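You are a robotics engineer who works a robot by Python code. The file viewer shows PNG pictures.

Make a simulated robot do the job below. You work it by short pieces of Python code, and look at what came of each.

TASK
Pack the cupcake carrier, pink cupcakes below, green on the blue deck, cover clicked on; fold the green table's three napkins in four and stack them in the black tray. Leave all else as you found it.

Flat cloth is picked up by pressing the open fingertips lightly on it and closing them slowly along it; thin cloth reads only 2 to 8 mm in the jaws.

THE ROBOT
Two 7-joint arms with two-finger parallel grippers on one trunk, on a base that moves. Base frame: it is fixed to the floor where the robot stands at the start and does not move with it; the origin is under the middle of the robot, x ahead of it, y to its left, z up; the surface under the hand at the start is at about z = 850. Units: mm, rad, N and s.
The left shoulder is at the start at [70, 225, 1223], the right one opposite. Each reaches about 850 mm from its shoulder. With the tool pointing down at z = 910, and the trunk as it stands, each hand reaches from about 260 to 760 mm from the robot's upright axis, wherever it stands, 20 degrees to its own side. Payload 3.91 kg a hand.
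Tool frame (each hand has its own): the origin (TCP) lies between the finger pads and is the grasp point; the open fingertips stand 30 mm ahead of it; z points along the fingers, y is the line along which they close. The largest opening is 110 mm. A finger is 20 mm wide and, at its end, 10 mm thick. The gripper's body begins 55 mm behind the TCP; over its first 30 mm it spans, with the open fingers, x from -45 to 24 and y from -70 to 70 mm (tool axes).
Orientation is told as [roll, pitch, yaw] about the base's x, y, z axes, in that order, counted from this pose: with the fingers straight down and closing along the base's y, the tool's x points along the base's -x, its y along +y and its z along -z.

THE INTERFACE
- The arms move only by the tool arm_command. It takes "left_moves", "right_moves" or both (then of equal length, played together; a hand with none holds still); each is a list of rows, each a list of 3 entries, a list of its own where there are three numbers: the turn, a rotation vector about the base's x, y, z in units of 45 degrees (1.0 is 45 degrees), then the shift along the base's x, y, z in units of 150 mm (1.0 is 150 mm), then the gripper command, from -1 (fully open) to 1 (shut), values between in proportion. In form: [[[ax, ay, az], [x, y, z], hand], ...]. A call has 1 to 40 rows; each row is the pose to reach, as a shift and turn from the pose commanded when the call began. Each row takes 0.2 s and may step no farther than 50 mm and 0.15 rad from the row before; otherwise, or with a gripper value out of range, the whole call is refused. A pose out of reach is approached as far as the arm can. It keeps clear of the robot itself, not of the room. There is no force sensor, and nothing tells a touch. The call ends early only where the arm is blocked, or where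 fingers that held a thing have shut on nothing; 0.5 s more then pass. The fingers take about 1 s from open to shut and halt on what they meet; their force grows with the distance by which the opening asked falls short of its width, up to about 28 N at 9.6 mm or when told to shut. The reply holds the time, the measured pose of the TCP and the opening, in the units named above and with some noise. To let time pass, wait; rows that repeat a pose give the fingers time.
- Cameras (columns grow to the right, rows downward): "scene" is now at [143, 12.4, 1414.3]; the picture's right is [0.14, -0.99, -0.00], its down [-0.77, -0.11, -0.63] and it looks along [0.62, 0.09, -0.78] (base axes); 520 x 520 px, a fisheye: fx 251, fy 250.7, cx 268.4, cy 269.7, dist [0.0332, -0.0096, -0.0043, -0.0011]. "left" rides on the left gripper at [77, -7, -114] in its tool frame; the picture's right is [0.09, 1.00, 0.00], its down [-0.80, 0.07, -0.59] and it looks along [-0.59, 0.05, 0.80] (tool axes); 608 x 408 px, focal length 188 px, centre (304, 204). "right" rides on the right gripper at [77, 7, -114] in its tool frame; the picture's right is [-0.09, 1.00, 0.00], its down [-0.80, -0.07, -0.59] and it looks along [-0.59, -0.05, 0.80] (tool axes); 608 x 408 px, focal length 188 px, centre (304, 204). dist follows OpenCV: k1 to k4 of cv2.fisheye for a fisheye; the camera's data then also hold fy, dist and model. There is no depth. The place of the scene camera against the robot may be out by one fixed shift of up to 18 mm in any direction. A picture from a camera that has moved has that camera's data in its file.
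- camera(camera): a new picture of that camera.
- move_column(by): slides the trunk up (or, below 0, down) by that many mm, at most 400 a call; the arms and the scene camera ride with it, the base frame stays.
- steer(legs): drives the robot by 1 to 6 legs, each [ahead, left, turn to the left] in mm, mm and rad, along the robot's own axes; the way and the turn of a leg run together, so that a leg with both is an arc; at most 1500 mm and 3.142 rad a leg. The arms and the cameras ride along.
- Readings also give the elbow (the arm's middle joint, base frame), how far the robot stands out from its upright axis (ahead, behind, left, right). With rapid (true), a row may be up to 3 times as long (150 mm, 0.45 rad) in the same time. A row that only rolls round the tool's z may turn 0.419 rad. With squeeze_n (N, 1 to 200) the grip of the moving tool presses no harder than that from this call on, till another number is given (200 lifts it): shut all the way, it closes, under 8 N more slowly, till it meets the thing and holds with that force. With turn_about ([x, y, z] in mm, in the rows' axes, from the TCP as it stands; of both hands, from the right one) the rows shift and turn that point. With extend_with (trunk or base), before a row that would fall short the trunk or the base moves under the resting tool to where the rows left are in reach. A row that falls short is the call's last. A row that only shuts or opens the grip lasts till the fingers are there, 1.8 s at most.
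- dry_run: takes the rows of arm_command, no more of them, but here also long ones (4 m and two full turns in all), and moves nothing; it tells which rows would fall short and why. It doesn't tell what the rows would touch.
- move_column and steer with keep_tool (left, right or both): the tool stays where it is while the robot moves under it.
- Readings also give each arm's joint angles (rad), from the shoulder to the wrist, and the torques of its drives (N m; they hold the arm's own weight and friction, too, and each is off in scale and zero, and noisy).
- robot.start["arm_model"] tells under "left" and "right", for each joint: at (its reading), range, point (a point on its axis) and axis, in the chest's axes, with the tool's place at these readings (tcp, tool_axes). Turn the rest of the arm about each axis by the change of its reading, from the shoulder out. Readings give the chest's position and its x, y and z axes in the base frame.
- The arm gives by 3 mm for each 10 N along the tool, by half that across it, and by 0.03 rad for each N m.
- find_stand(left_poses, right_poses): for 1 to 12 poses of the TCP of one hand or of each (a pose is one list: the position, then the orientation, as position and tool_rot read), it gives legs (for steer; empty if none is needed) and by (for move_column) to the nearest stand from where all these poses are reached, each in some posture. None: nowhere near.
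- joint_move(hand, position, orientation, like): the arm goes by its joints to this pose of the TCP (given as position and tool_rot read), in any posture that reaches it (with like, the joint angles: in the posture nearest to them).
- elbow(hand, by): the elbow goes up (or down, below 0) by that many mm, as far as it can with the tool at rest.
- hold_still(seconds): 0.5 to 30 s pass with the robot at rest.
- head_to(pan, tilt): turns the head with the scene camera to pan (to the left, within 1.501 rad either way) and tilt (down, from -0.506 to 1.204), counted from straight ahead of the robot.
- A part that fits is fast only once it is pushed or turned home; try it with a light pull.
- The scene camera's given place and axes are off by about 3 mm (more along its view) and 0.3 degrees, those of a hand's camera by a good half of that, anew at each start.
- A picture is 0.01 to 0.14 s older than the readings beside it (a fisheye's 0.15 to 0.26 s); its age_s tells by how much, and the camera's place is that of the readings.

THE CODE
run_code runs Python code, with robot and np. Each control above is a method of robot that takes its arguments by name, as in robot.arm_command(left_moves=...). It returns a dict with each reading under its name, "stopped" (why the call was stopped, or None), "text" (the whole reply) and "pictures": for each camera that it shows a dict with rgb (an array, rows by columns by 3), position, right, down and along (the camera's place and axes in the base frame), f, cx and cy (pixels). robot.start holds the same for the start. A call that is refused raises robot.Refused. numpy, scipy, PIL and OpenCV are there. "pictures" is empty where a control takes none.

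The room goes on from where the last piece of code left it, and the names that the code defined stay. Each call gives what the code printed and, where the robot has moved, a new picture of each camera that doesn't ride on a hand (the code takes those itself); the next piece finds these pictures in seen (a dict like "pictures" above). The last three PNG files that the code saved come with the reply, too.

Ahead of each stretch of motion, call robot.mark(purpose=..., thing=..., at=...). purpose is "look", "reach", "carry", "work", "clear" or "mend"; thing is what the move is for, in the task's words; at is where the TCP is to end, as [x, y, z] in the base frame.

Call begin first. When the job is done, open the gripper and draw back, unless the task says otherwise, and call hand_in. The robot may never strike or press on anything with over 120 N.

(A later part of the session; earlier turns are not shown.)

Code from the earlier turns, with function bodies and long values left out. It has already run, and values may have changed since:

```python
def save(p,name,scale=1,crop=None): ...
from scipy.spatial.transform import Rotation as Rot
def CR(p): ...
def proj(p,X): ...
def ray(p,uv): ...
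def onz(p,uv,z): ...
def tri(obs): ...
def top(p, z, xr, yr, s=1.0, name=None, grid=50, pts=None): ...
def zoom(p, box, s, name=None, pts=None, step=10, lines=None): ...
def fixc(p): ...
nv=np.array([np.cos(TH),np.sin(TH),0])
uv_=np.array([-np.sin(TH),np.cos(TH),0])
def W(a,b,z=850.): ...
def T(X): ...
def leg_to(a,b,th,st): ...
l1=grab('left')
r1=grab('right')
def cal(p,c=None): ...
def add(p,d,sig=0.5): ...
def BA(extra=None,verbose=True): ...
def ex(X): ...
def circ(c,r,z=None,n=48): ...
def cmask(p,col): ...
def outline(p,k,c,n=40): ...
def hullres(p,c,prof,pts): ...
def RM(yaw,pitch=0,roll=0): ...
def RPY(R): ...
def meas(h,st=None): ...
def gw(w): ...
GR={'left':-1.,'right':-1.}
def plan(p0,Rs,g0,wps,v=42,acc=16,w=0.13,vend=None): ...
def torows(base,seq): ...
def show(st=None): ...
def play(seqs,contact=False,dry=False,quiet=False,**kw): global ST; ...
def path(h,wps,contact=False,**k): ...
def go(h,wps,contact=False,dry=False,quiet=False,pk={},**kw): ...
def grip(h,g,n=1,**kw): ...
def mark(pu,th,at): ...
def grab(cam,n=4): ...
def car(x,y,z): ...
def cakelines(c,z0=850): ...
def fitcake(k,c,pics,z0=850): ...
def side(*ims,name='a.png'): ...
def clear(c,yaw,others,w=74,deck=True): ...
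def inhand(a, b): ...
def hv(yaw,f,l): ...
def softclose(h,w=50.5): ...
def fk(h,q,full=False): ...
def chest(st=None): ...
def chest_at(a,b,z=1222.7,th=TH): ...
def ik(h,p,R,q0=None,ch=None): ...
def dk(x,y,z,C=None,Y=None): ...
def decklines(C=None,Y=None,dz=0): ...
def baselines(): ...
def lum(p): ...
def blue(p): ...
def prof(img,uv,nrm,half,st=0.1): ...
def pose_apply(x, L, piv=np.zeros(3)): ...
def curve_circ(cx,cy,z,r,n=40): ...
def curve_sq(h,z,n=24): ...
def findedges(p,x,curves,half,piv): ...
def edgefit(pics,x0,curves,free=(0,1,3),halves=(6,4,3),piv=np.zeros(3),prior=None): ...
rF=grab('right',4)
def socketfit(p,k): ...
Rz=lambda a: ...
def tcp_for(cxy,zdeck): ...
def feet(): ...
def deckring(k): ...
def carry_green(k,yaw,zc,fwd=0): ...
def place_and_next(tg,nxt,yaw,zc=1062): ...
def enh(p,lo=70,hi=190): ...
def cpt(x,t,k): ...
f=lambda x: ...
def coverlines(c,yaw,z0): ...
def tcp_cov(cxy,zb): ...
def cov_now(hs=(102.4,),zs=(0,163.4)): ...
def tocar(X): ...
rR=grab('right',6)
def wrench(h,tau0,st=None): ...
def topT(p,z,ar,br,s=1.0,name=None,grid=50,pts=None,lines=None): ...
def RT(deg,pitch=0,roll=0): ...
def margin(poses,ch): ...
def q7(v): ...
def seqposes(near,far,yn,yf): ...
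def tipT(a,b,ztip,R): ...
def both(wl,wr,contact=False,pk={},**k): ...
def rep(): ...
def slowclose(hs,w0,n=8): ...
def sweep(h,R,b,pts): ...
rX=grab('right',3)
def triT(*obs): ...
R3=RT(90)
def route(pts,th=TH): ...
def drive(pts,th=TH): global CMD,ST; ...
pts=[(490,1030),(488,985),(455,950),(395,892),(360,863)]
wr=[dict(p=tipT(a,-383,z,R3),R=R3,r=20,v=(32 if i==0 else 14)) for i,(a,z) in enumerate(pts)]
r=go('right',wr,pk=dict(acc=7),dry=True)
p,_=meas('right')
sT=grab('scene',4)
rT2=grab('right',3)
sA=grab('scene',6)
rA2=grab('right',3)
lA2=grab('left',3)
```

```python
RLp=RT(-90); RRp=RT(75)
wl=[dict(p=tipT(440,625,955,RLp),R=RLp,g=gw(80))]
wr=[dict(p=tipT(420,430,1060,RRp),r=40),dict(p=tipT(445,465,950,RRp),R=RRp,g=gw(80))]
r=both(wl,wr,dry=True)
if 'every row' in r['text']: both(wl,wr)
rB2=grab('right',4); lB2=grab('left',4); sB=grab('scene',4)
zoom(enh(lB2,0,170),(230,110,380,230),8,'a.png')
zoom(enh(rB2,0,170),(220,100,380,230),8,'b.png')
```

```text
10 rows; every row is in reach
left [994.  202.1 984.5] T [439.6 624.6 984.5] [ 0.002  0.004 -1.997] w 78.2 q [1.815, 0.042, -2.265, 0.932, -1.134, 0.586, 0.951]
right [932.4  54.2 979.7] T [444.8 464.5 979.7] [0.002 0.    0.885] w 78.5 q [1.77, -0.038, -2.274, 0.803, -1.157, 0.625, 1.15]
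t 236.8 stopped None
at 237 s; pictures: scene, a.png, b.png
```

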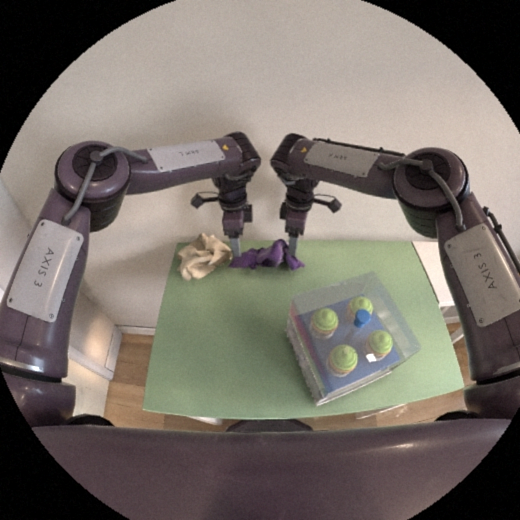

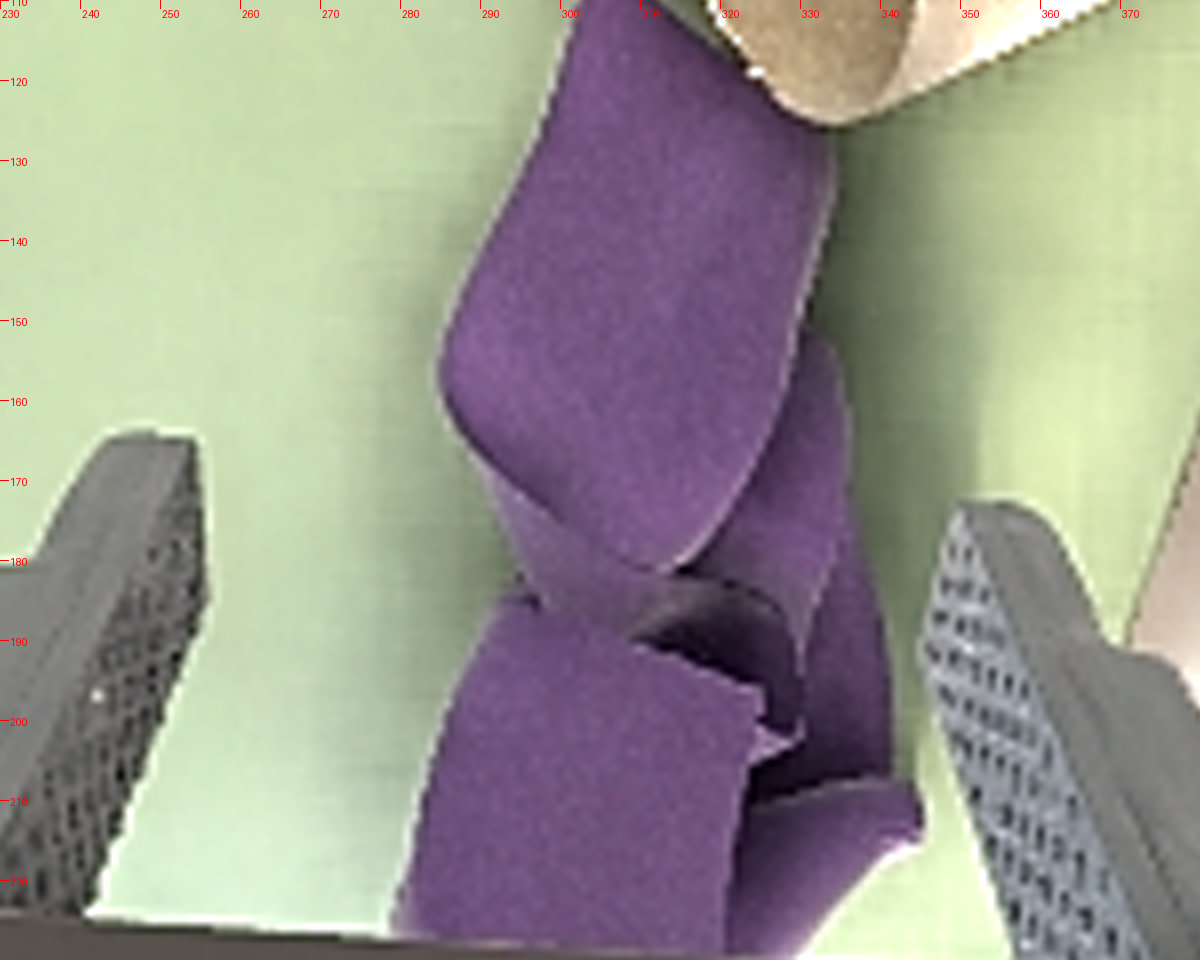

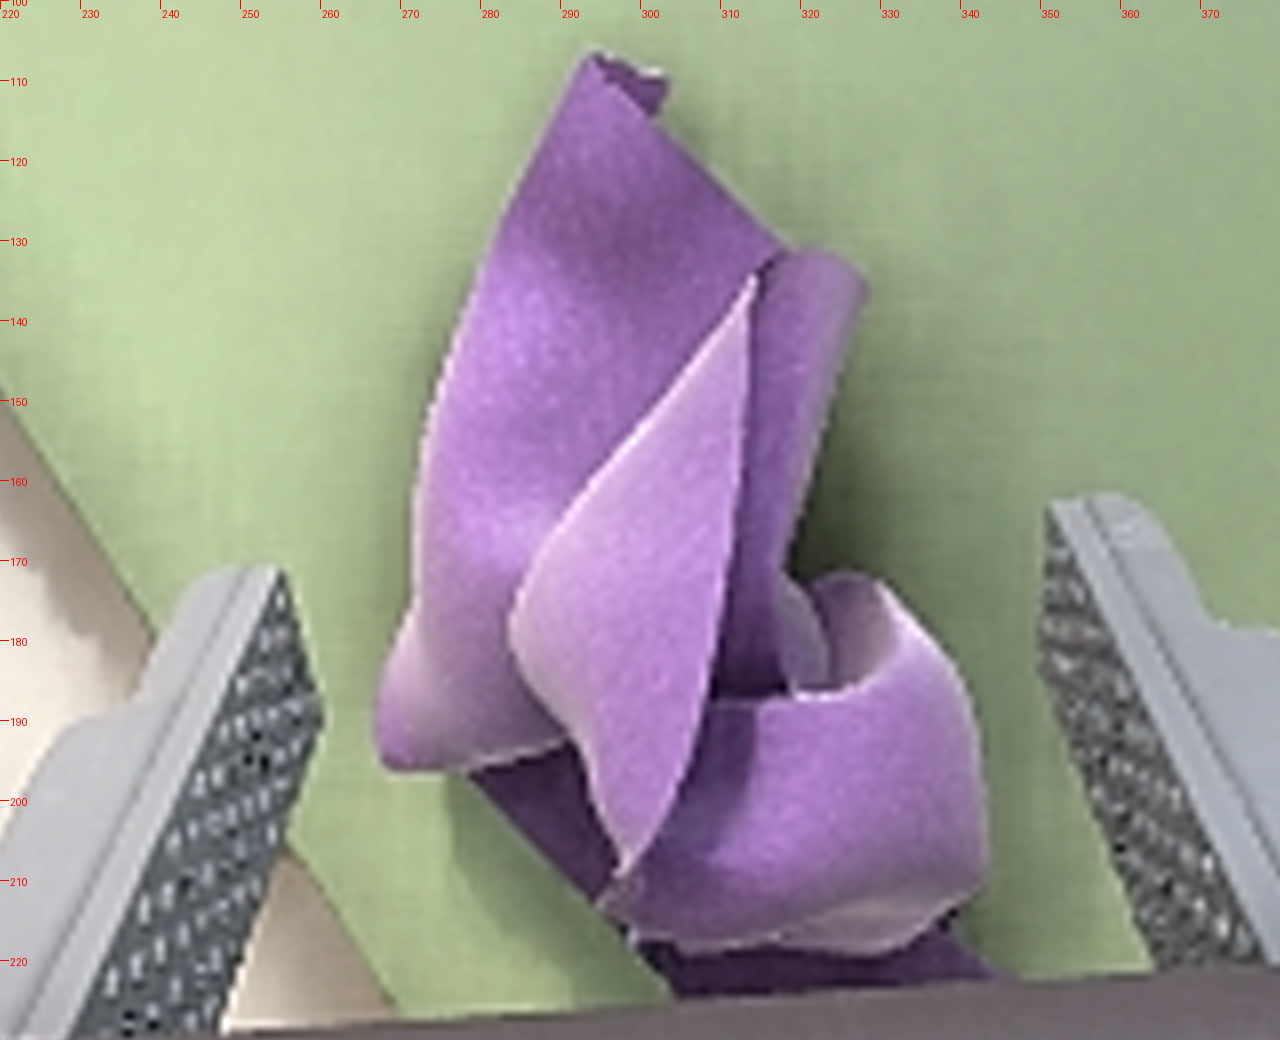

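```python
side(zoom(enh(lB2,0,200),(260,0,420,230),4.2),zoom(enh(rA2,0,170),(185,130,265,215),7.5))
side(zoom(enh(sB,0,170),(222,230,312,280),14),name='b.png')
side(zoom(enh(rF,0,170),(480,130,608,230),5),zoom(enh(rR,0,170),(205,180,260,235),9),name='c.png')
print('flap tip',triT((rB2,(314.3,134)),(r1,(463,196))))
print('right end',triT((rB2,(294.5,106.5)),(r1,(438.5,198.5)),(l1,(273,198))))
```

```text
flap tip (array([428., 451., 894.]), [0.1, 0.0])
right end (array([440., 425., 868.]), [0.9, 3.7, 3.2])
at 237 s; pictures: a.png, b.png, c.png
```

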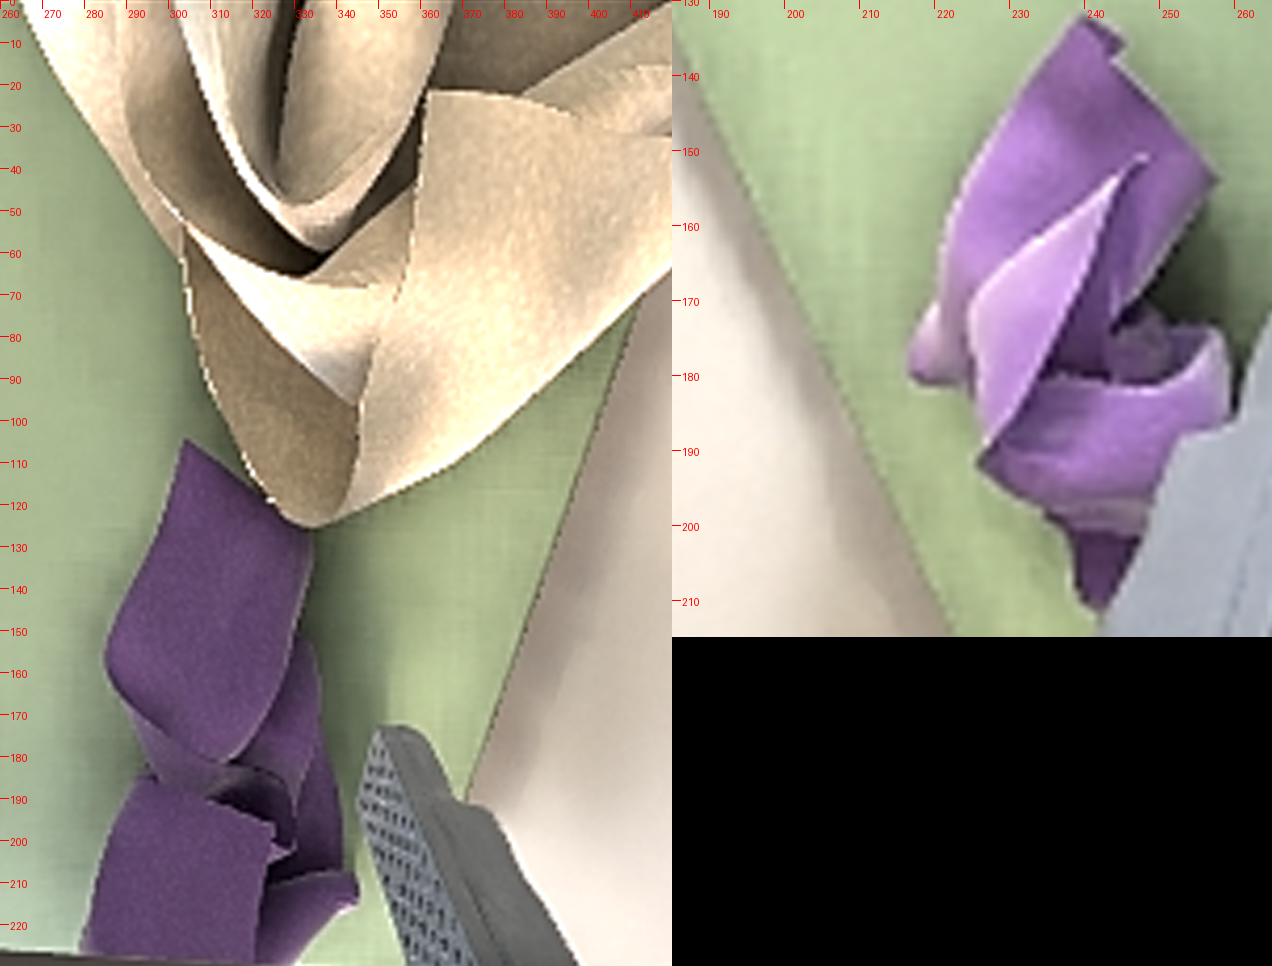

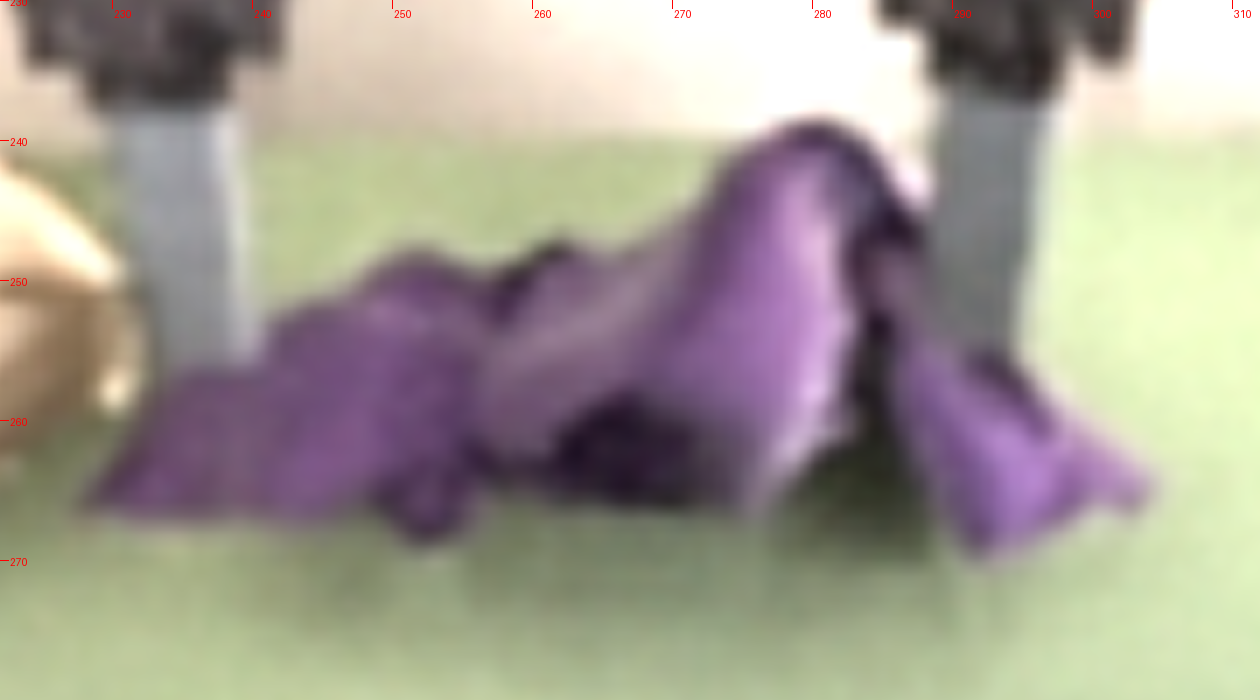

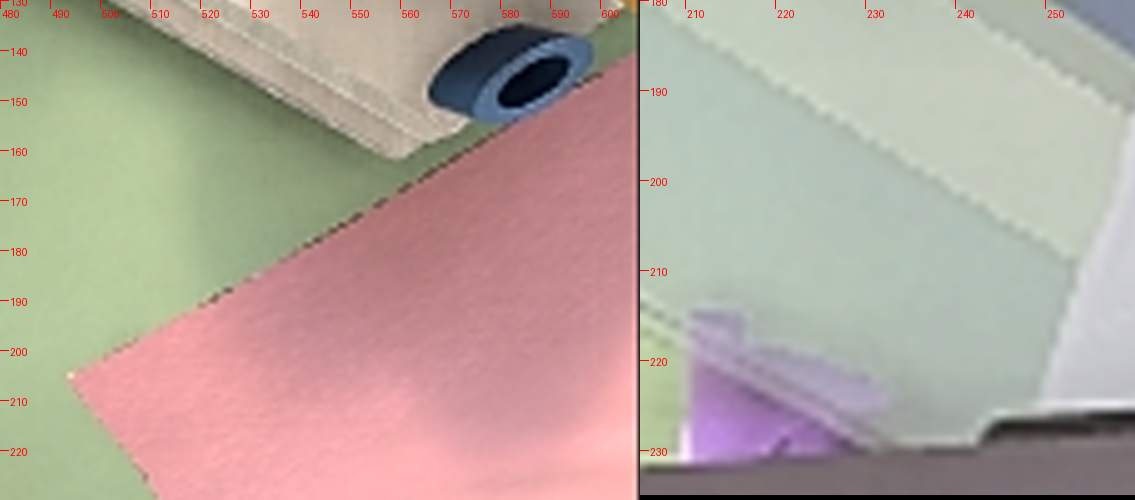

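```python
def epi(p1,uv1,p2,name,box,s,zs=(850,860,870,880,890,900,910,920)):
    pts=[onz(cal(p1),u,z) for u in uv1 for z in zs]
    return zoom(cal(p2),box,s,name,pts=pts)
print('tip',triT((lB2,(303.3,104)),(r1,(555.5,181.5)),(l1,(367.5,206))))
print('near edge end',triT((lB2,(285,157)),(r1,(541,180.5)),(l1,(349,201.5))))
print('cream loop',triT((lB2,(333,125)),(r1,(537,208.5))))
for z in (851,870,885): print(z,[T(onz(cal(lB2),u,z)).round(0)[:2] for u in [(303.3,104),(323,118),(334,130),(329,155),(310,181),(297,126),(333,125)]])
a=epi(lB2,[(334,130),(310,181),(333,125)],r1,None,(505,170,585,235),8); b=epi(lB2,[(334,130),(310,181),(333,125)],rX,None,(150,150,270,230),5)
side(a,b)
```

```text
tip (array([438., 662., 854.]), [4.1, 1.0, 2.4])
near edge end (array([419., 605., 872.]), [1.9, 0.5, 1.2])
cream loop (array([481., 646., 870.]), [8.5, 5.5])
851 [array([436., 666.]), array([461., 653.]), array([477., 640.]), array([477., 606.]), array([455., 563.]), array([430., 640.]), array([475., 646.])]
870 [array([436., 669.]), array([459., 656.]), array([474., 645.]), array([473., 614.]), array([453., 574.]), array([430., 645.]), array([472., 650.])]
885 [array([435., 671.]), array([457., 659.]), array([471., 648.]), array([471., 620.]), array([452., 583.]), array([430., 649.]), array([469., 653.])]
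at 237 s; pictures: a.png
```

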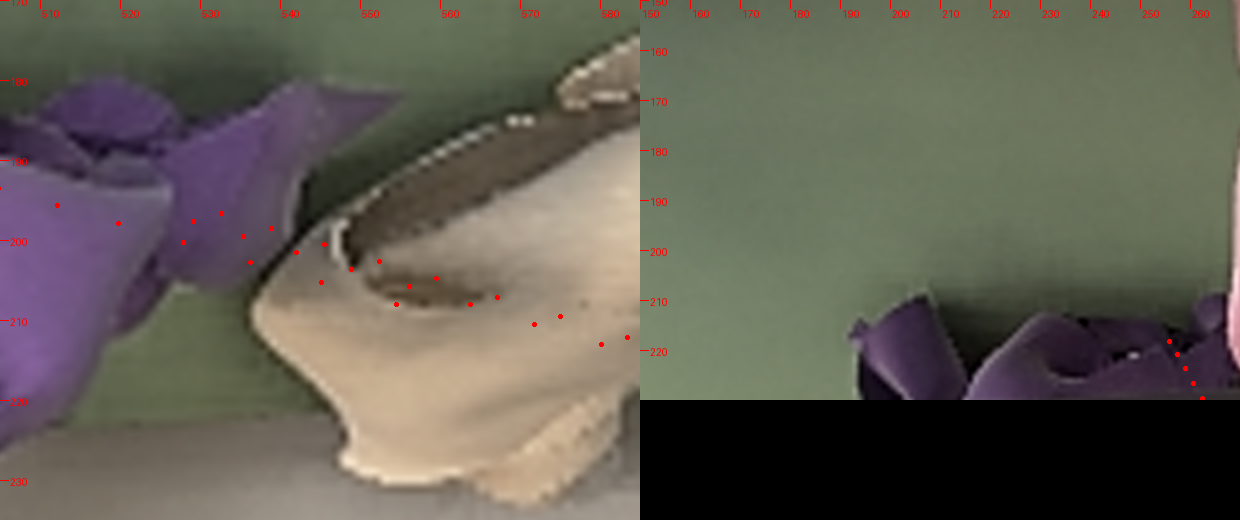

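```python
mark('reach','purple napkin',W(447,638,881))
wl=[dict(p=tipT(447,638,915,RLp),g=gw(44),v=14,r=8),dict(p=tipT(447,638,862,RLp),v=14,r=3),dict(p=tipT(447,638,849.8,RLp),v=6)]
go('left',wl,quiet=True); rep()
lC=grab('left',3)
a=zoom(lC,(220,90,400,230),3.6,step=0)
slowclose(['left'],44,5); rep()
lC2=grab('left',3)
side(a,zoom(lC2,(220,90,400,230),3.6,step=0))
```

```text
left tip [448.7 637.8 851.5] cmd [447.1 638.1 849.8] w 43.6 F [ 1.2  3.8 -1. ] [ 0.005  0.002 -2.   ]
right tip [444.1 464.4 950.2] cmd [445. 465. 950.] w 78.5 F [ 2.9 -3.8  4.6] [0.002 0.    0.885]
left tip [449.  638.1 851.7] cmd [447.1 638.1 849.8] w 3.0 F [ 1.5  3.4 -0.9] [-0.002 -0.002 -2.004]
right tip [444.6 464.4 949.7] cmd [445. 465. 950.] w 78.5 F [ 1.7 -3.7  6.1] [0.002 0.    0.885]
at 247 s; pictures: scene, a.png
```

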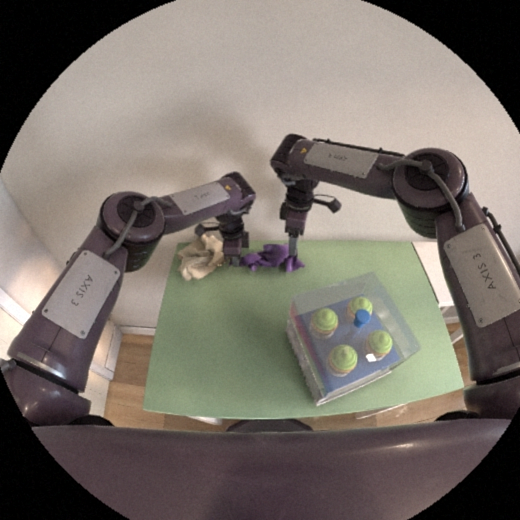

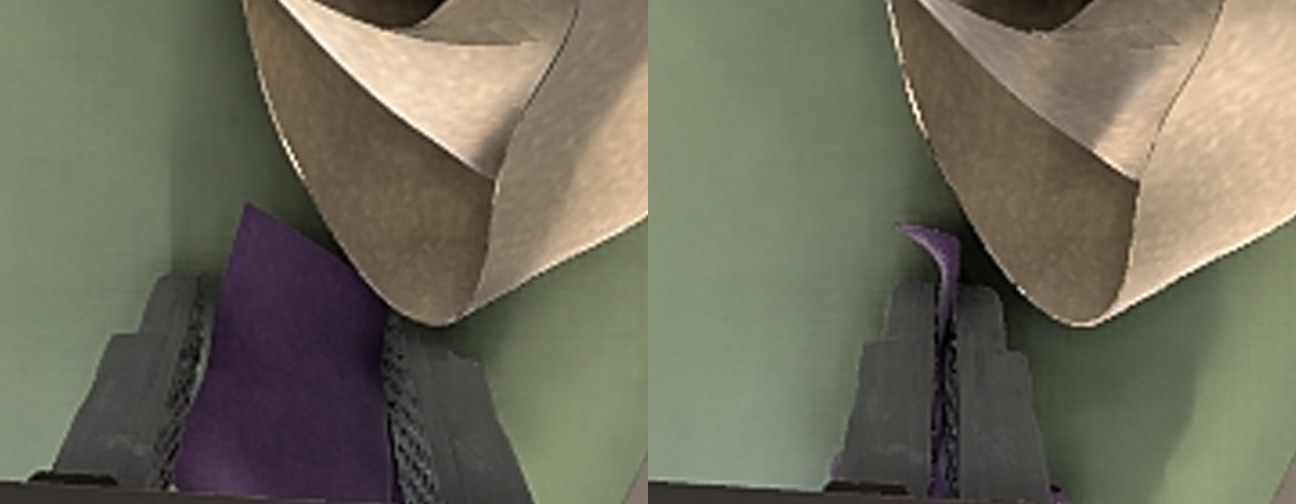

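```python
def tilt(R,axis,deg): return Rot.from_rotvec(np.array(axis)*np.radians(deg)).as_matrix()@R
RW=RT(90,pitch=-45); print('right finger dir',(RW[:,2]@nv).round(2),(RW[:,2]@uv_).round(2),RW[2,2].round(2))
for tl in (0,15,30):
  RLh=tilt(RT(-90),uv_,-tl)
  print(tl,(RLh[:,2]@nv).round(2),ik('left',tipT(300,700,1290,RLh),RLh))
print(ik('right',tipT(320,500,1070,RW),RW),ik('right',tipT(300,660,1020,RW),RW))
RLh=tilt(RT(-90),uv_,-15)
wl=[dict(p=tipT(440,630,930,RLp),r=30,v=20),dict(p=tipT(360,660,1130,RLp),r=60),dict(p=tipT(300,700,1290,RLh),R=RLh)]
wr=[dict(p=tipT(430,420,1060,RRp),r=40),dict(p=tipT(320,490,1075,RW),R=RW,g=gw(50))]
r=both(wl,wr,dry=True,pk=dict(v=34,acc=9))
```

```text
right finger dir 0.0 0.71 -0.71
0 0.0 (array([ 2.78,  0.17, -2.52,  1.45, -1.33,  1.22,  0.82]), 0.0, 0.04, 3)
15 0.26 (array([ 2.82,  0.45, -2.27,  1.72, -1.29,  0.82,  1.08]), 0.0, 0.15, 1)
30 0.5 (array([ 2.82,  0.64, -2.11,  1.96, -1.3 ,  0.49,  1.25]), 0.0, 0.15, 1)
(array([ 1.7 ,  0.85, -1.7 ,  1.75, -0.84,  0.53,  1.1 ]), 0.0, 0.62, 5) (array([ 1.53,  0.45, -1.64,  1.64, -0.75,  0.24,  1.25]), 0.0, 0.71, 5)
21 rows; every row is in reach
at 247 s; pictures: scene
```

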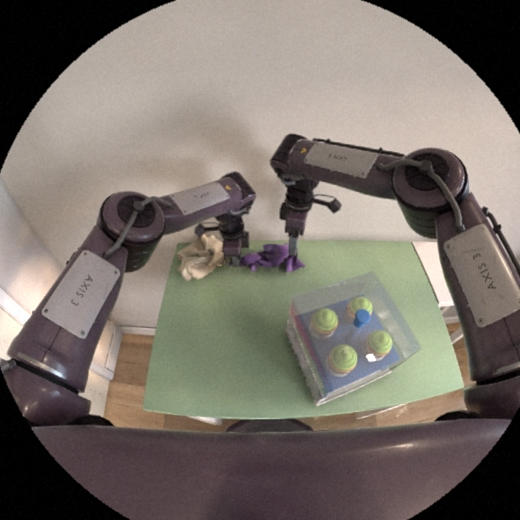

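```python
mark('work','purple napkin',W(300,700,1320))
play({'left':path('left',wl,True,v=34,acc=9),'right':path('right',wr,True,v=34,acc=9)},contact=True)
ST=robot.hold_still(seconds=1.0)
sC=grab('scene',4); rC=grab('right',3); lC=grab('left',2)
zoom(enh(sC,0,200),(130,110,290,330),4.5,'a.png')
zoom(enh(rC,0,200),(150,0,460,240),4,'b.png')
zoom(enh(lC,0,200),(200,60,400,240),4,'c.png')
```

```text
left [ 891.3  332.1 1319. ] T [ 292.2  700.3 1319. ] [ 0.257 -0.003 -2.002] w 2.6 q [2.782, 0.483, -2.201, 1.712, -1.372, 0.787, 1.051]
right [ 819.9  110.  1096.5] T [ 319.3  468.6 1096.5] [-0.005 -0.784  1.145] w 51.8 q [1.822, 0.873, -1.831, 1.785, -0.761, 0.569, 1.145]
t 252.1 stopped None
at 254 s; pictures: scene, a.png, b.png, c.png
```

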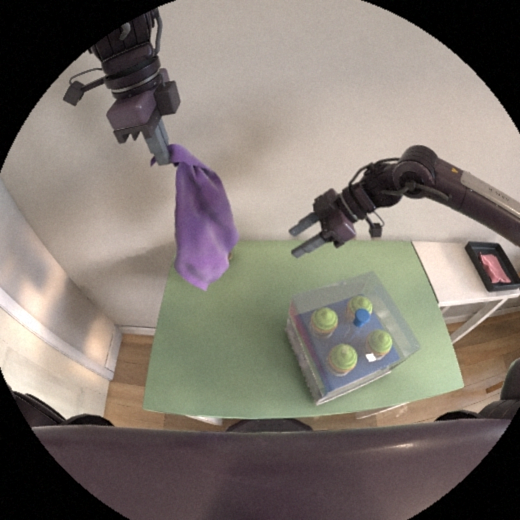

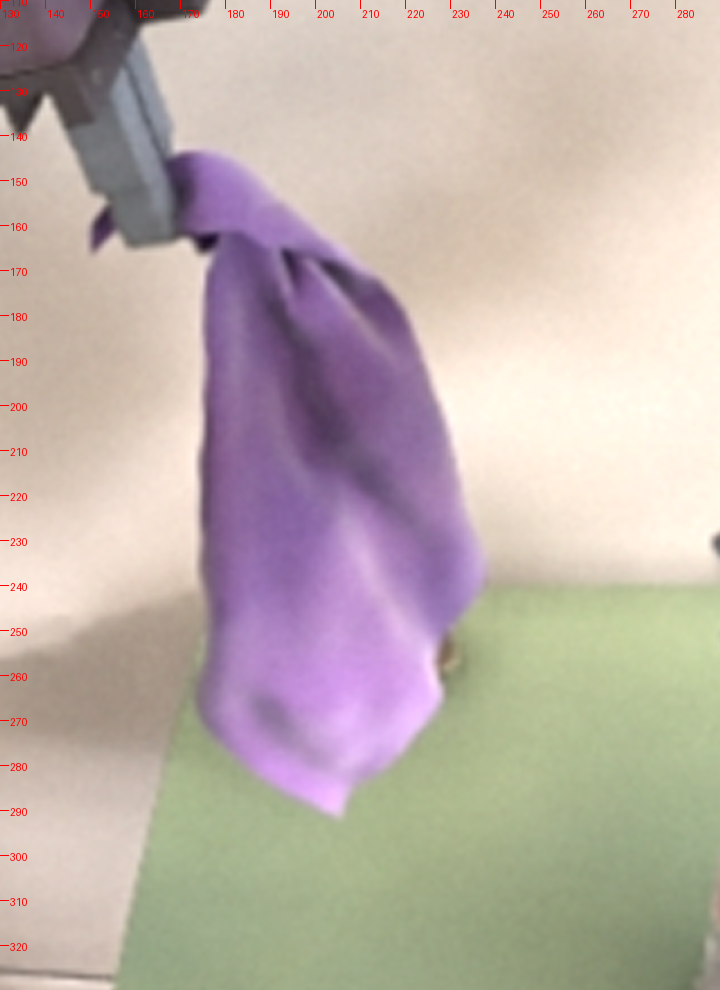

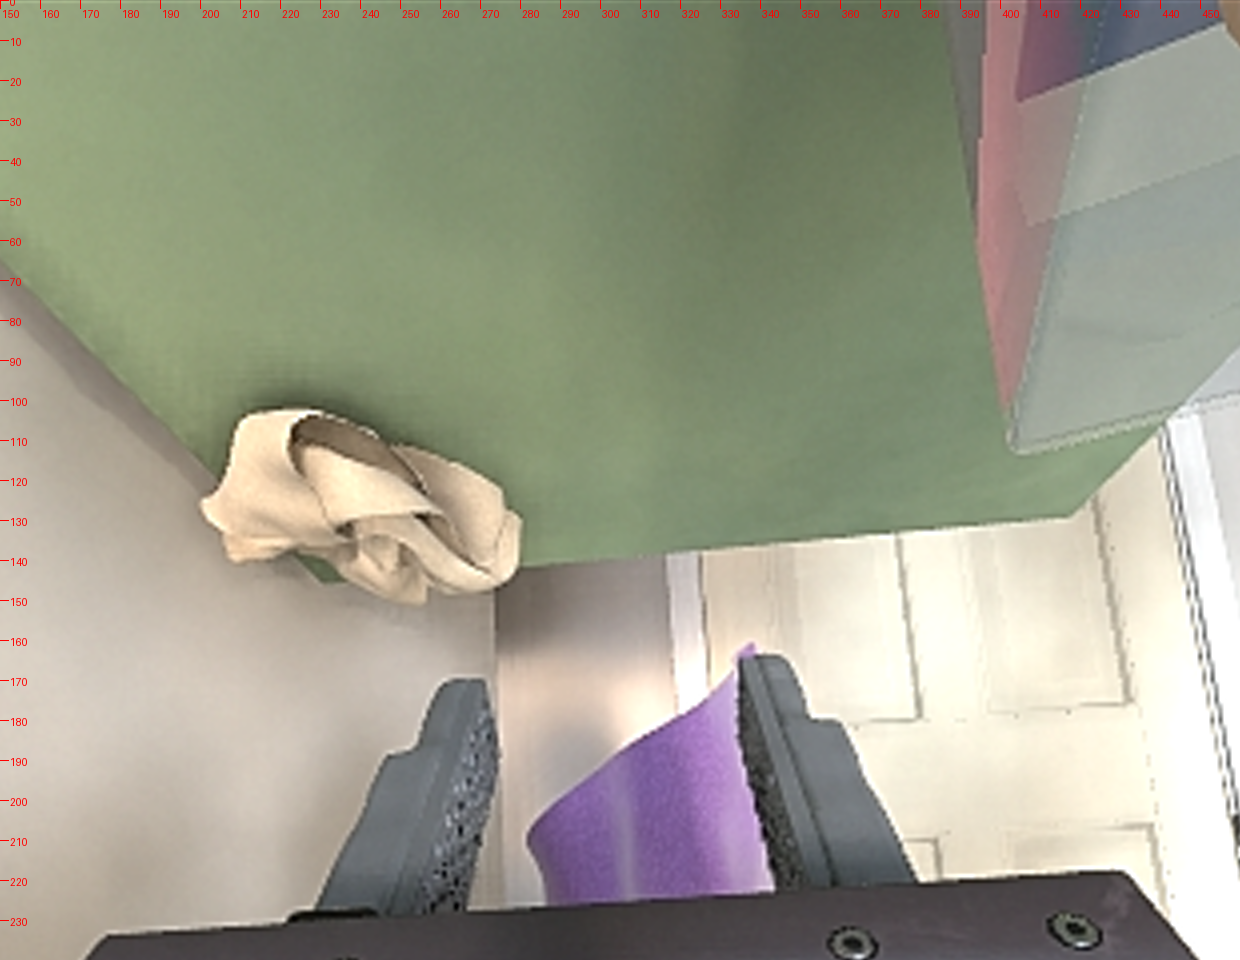

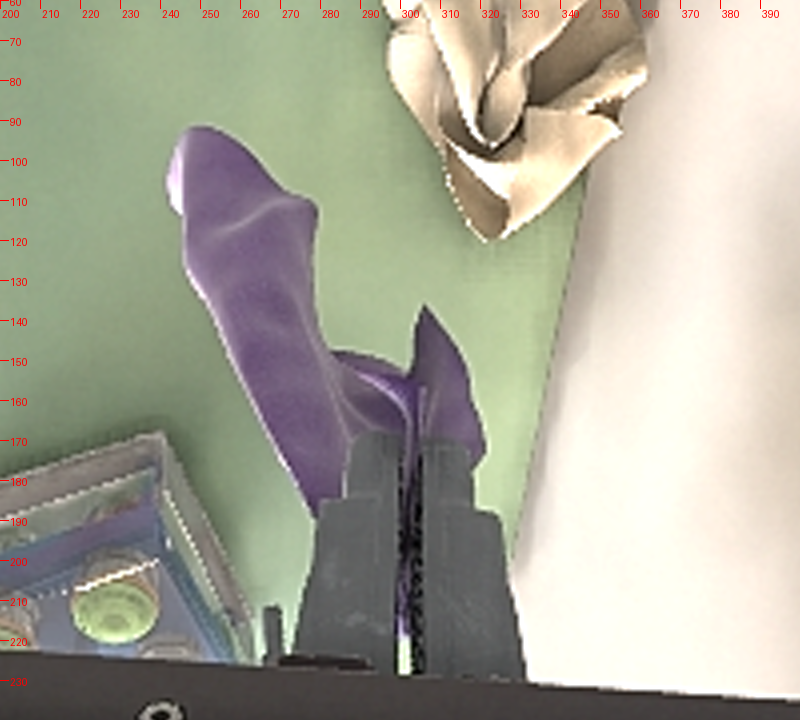

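```python
sC=grab('scene',4); rC=grab('right',3); lC=grab('left',3)
print('C',triT((sC,(205.5,291.5)),(rC,(337.5,161))))
print('A tip',triT((sC,(150.5,165.5)),(lC,(306,136))), triT((sC,(150.5,165.5)),(lC,(305.5,157))))
print('left bulge',triT((sC,(174,266)),(lC,(250,91))))
print('right bulge',triT((sC,(238,237)),(rC,(281.5,208))))
save(enh(rC,0,220),'a.png',2)
zoom(enh(lC,10,150),(230,80,340,200),8,'b.png')
```

```text
C (array([260., 684., 991.]), [0.6, 0.8])
A tip (array([ 303.,  731., 1281.]), [1.6, 3.4]) (array([ 297.,  721., 1288.]), [2.4, 4.7])
left bulge (array([ 266.,  736., 1073.]), [0.4, 0.7])
right bulge (array([ 353.,  606., 1080.]), [4.4, 6.6])
at 254 s; pictures: a.png, b.png
```

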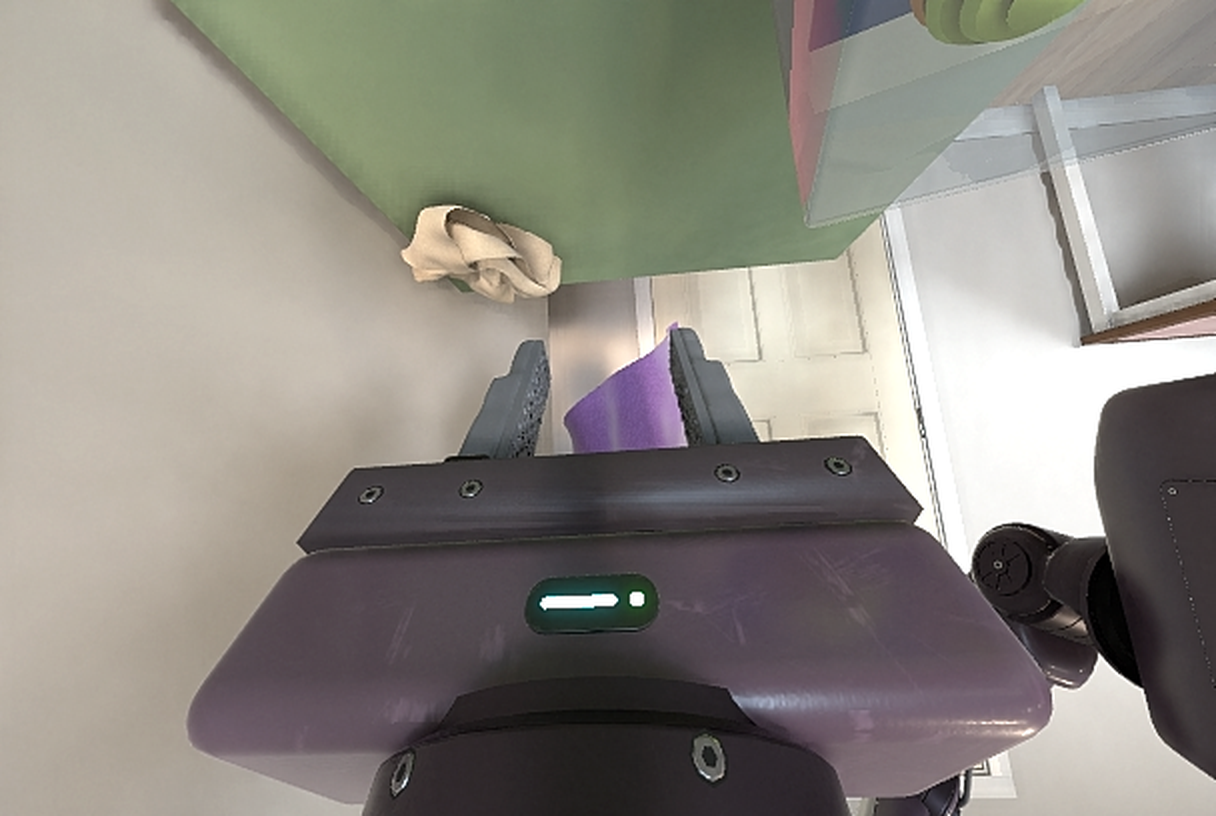

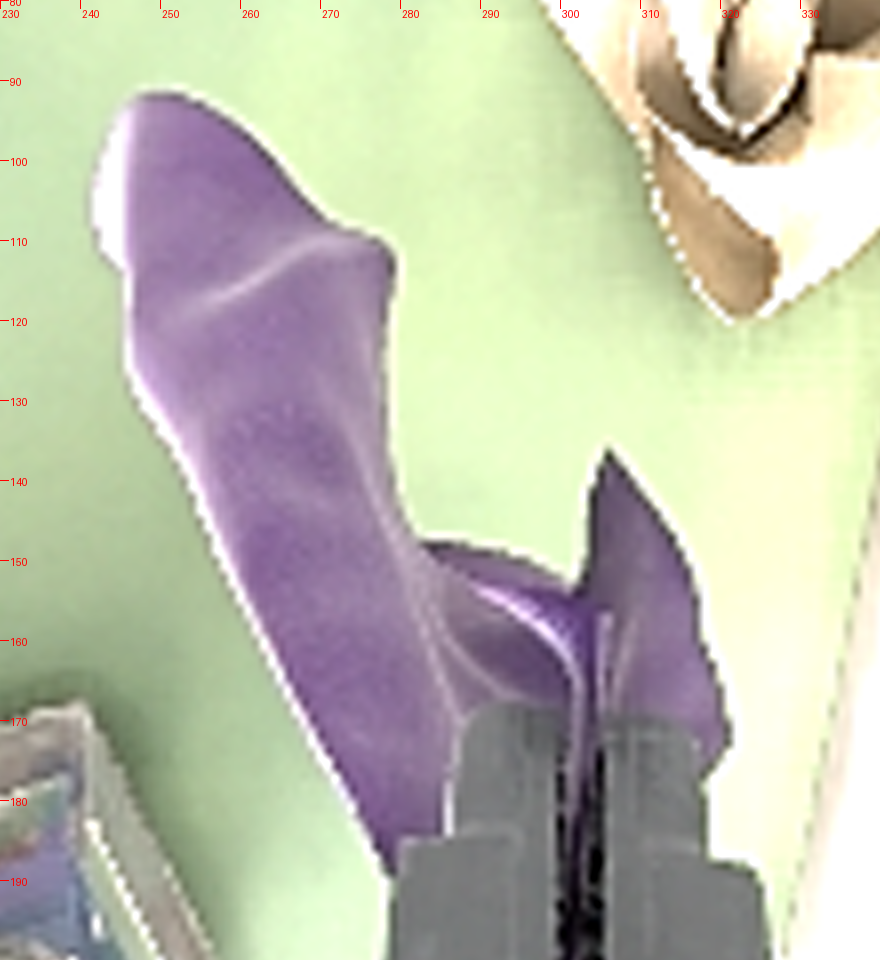

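```python
for u in [(306,136),(279,112),(250,91),(321.5,172),(241.5,104)]:
    print(u,[T(onz(cal(lC),u,z)).round(0).tolist() for z in (1130,1090,1050,1010)])
print(proj(cal(lC),W(260,684,991)))
for yw in (-150,-180,-210):
    R=tilt(RT(yw),uv_,-15); print(yw,ik('left',tipT(310,690,1290,R),R))
```

```text
(306, 136) [[347.0, 685.0, 1130.0], [359.0, 672.0, 1090.0], [372.0, 660.0, 1050.0], [384.0, 647.0, 1010.0]]
(279, 112) [[303.0, 719.0, 1130.0], [309.0, 711.0, 1090.0], [315.0, 703.0, 1050.0], [321.0, 695.0, 1010.0]]
(250, 91) [[264.0, 743.0, 1130.0], [265.0, 738.0, 1090.0], [266.0, 734.0, 1050.0], [267.0, 729.0, 1010.0]]
(321.5, 172) [[384.0, 618.0, 1130.0], [402.0, 596.0, 1090.0], [419.0, 575.0, 1050.0], [436.0, 553.0, 1010.0]]
(241.5, 104) [[251.0, 727.0, 1130.0], [251.0, 720.0, 1090.0], [250.0, 713.0, 1050.0], [249.0, 706.0, 1010.0]]
[248.0569 114.4133]
-150 (array([ 2.79,  0.4 , -2.28,  1.67, -1.27,  0.83,  0.04]), 0.0, 0.17, 1)
-180 (array([ 2.79,  0.4 , -2.28,  1.67, -1.27,  0.83, -0.49]), 0.0, 0.17, 1)
-210 (array([ 2.79,  0.4 , -2.28,  1.67, -1.27,  0.83, -1.01]), 0.0, 0.17, 1)
at 254 s; pictures: none, as the robot has not moved
```

```python
mark('work','purple napkin',W(310,660,1320))
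R1_=tilt(RT(-170),uv_,-15); R2_=tilt(RT(-250),uv_,-15)
go('left',[dict(p=tipT(305,685,1290,R1_),R=R1_,r=0),dict(p=tipT(310,670,1290,R2_),R=R2_)],pk=dict(w=0.14,acc=12),quiet=True)
ST=robot.hold_still(seconds=1.0); show()
sC=grab('scene',4); rC=grab('right',3); lC=grab('left',3)
zoom(enh(sC,0,200),(130,130,270,320),5.2,'a.png')
zoom(enh(rC,0,200),(220,120,400,240),5,'b.png')
zoom(enh(lC,10,170),(230,60,380,230),6,'c.png')
```

```text
left [ 887.6  299.8 1318.8] T [ 302.2  669.4 1318.8] [-0.241  0.086  1.483] w 2.6 q [2.786, 0.368, -2.239, 1.665, -1.274, 0.841, -1.662]
right [ 819.9  109.7 1095.9] T [ 319.4  468.3 1095.9] [-0.005 -0.784  1.145] w 51.8 q [1.82, 0.873, -1.833, 1.785, -0.759, 0.567, 1.145]
t 260.0 stopped None
at 260 s; pictures: scene, a.png, b.png, c.png
```

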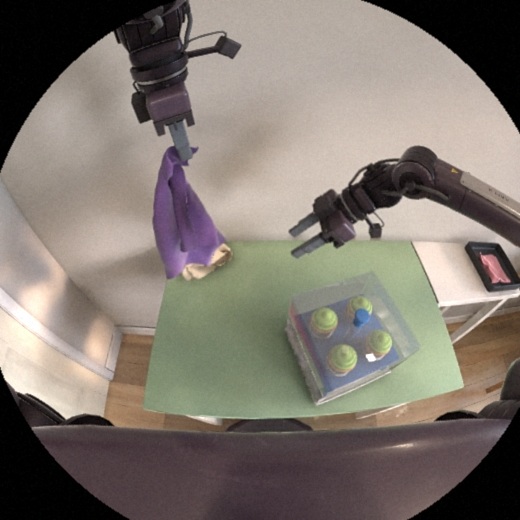

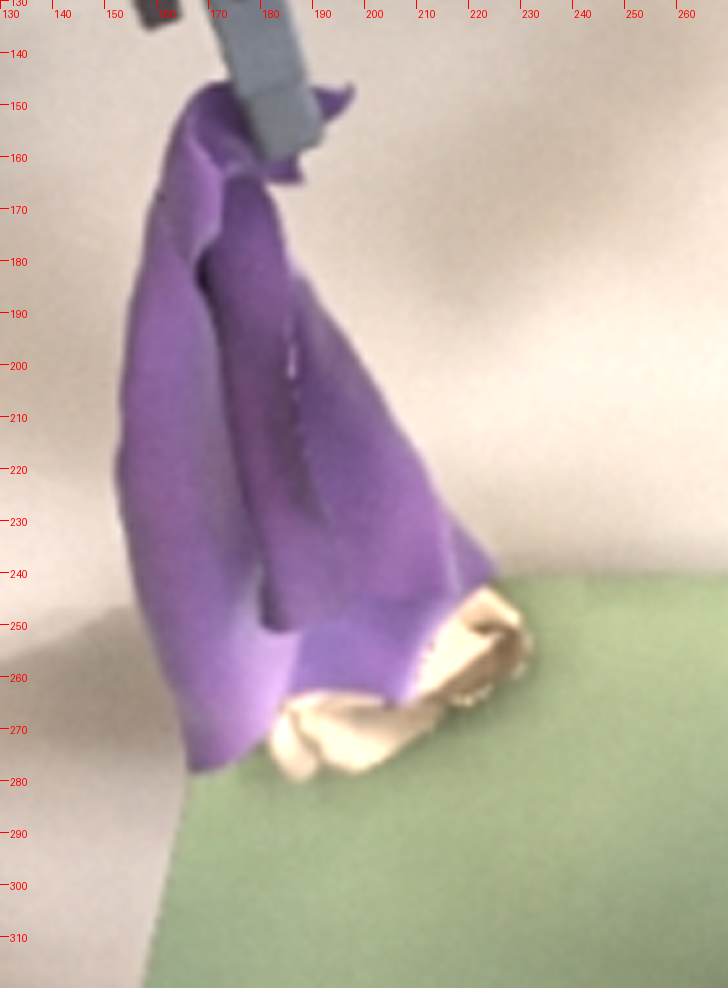

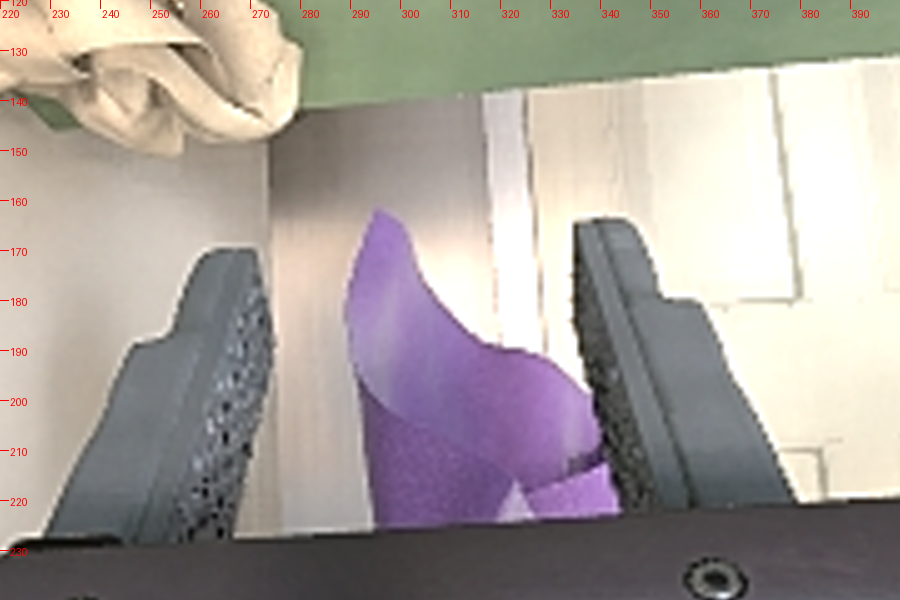

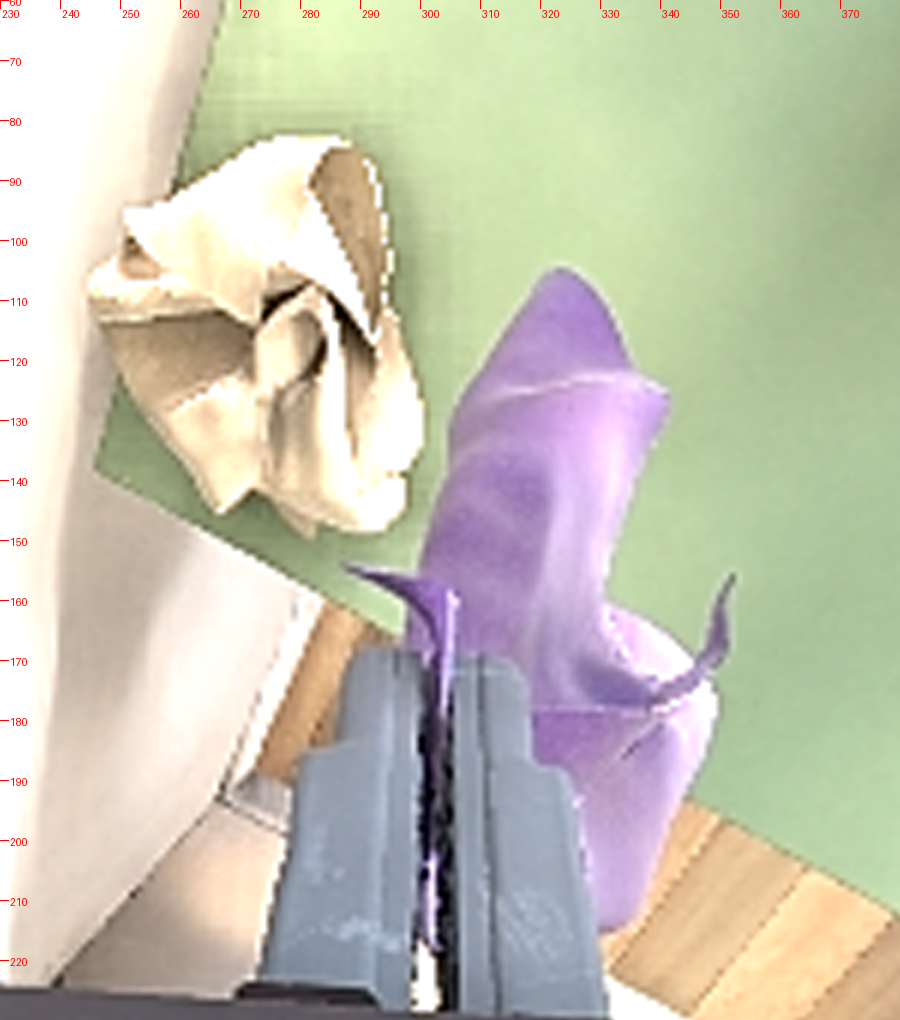

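```python
RW2=RT(90,pitch=-80)
mark('reach','purple napkin',W(320,480,1130))
wr=[dict(p=tipT(320,505,1135,RW2),R=RW2,g=gw(100))]
r=go('right',wr,dry=True)
if 'every row' in r['text']: go('right',wr)
sD2=grab('scene',8); rD2=grab('right',5); lD2=grab('left',5)
zoom(enh(rD2,0,200),(220,50,400,240),5.5,'a.png')
zoom(enh(sD2,10,150),(145,135,235,285),7,'b.png')
```

```text
9 rows; every row is in reach
left [ 887.4  299.5 1318.8] T [ 302.2  669.  1318.8] [-0.241  0.086  1.483] w 2.6 q [2.786, 0.368, -2.239, 1.665, -1.274, 0.841, -1.662]
right [ 823.3  115.2 1140.5] T [ 320.3  474.8 1140.5] [ 0.019 -1.396  1.126] w 99.0 q [1.429, 1.042, -1.606, 1.78, -0.229, 0.805, 1.229]
t 262.2 stopped None
at 262 s; pictures: scene, a.png, b.png
```

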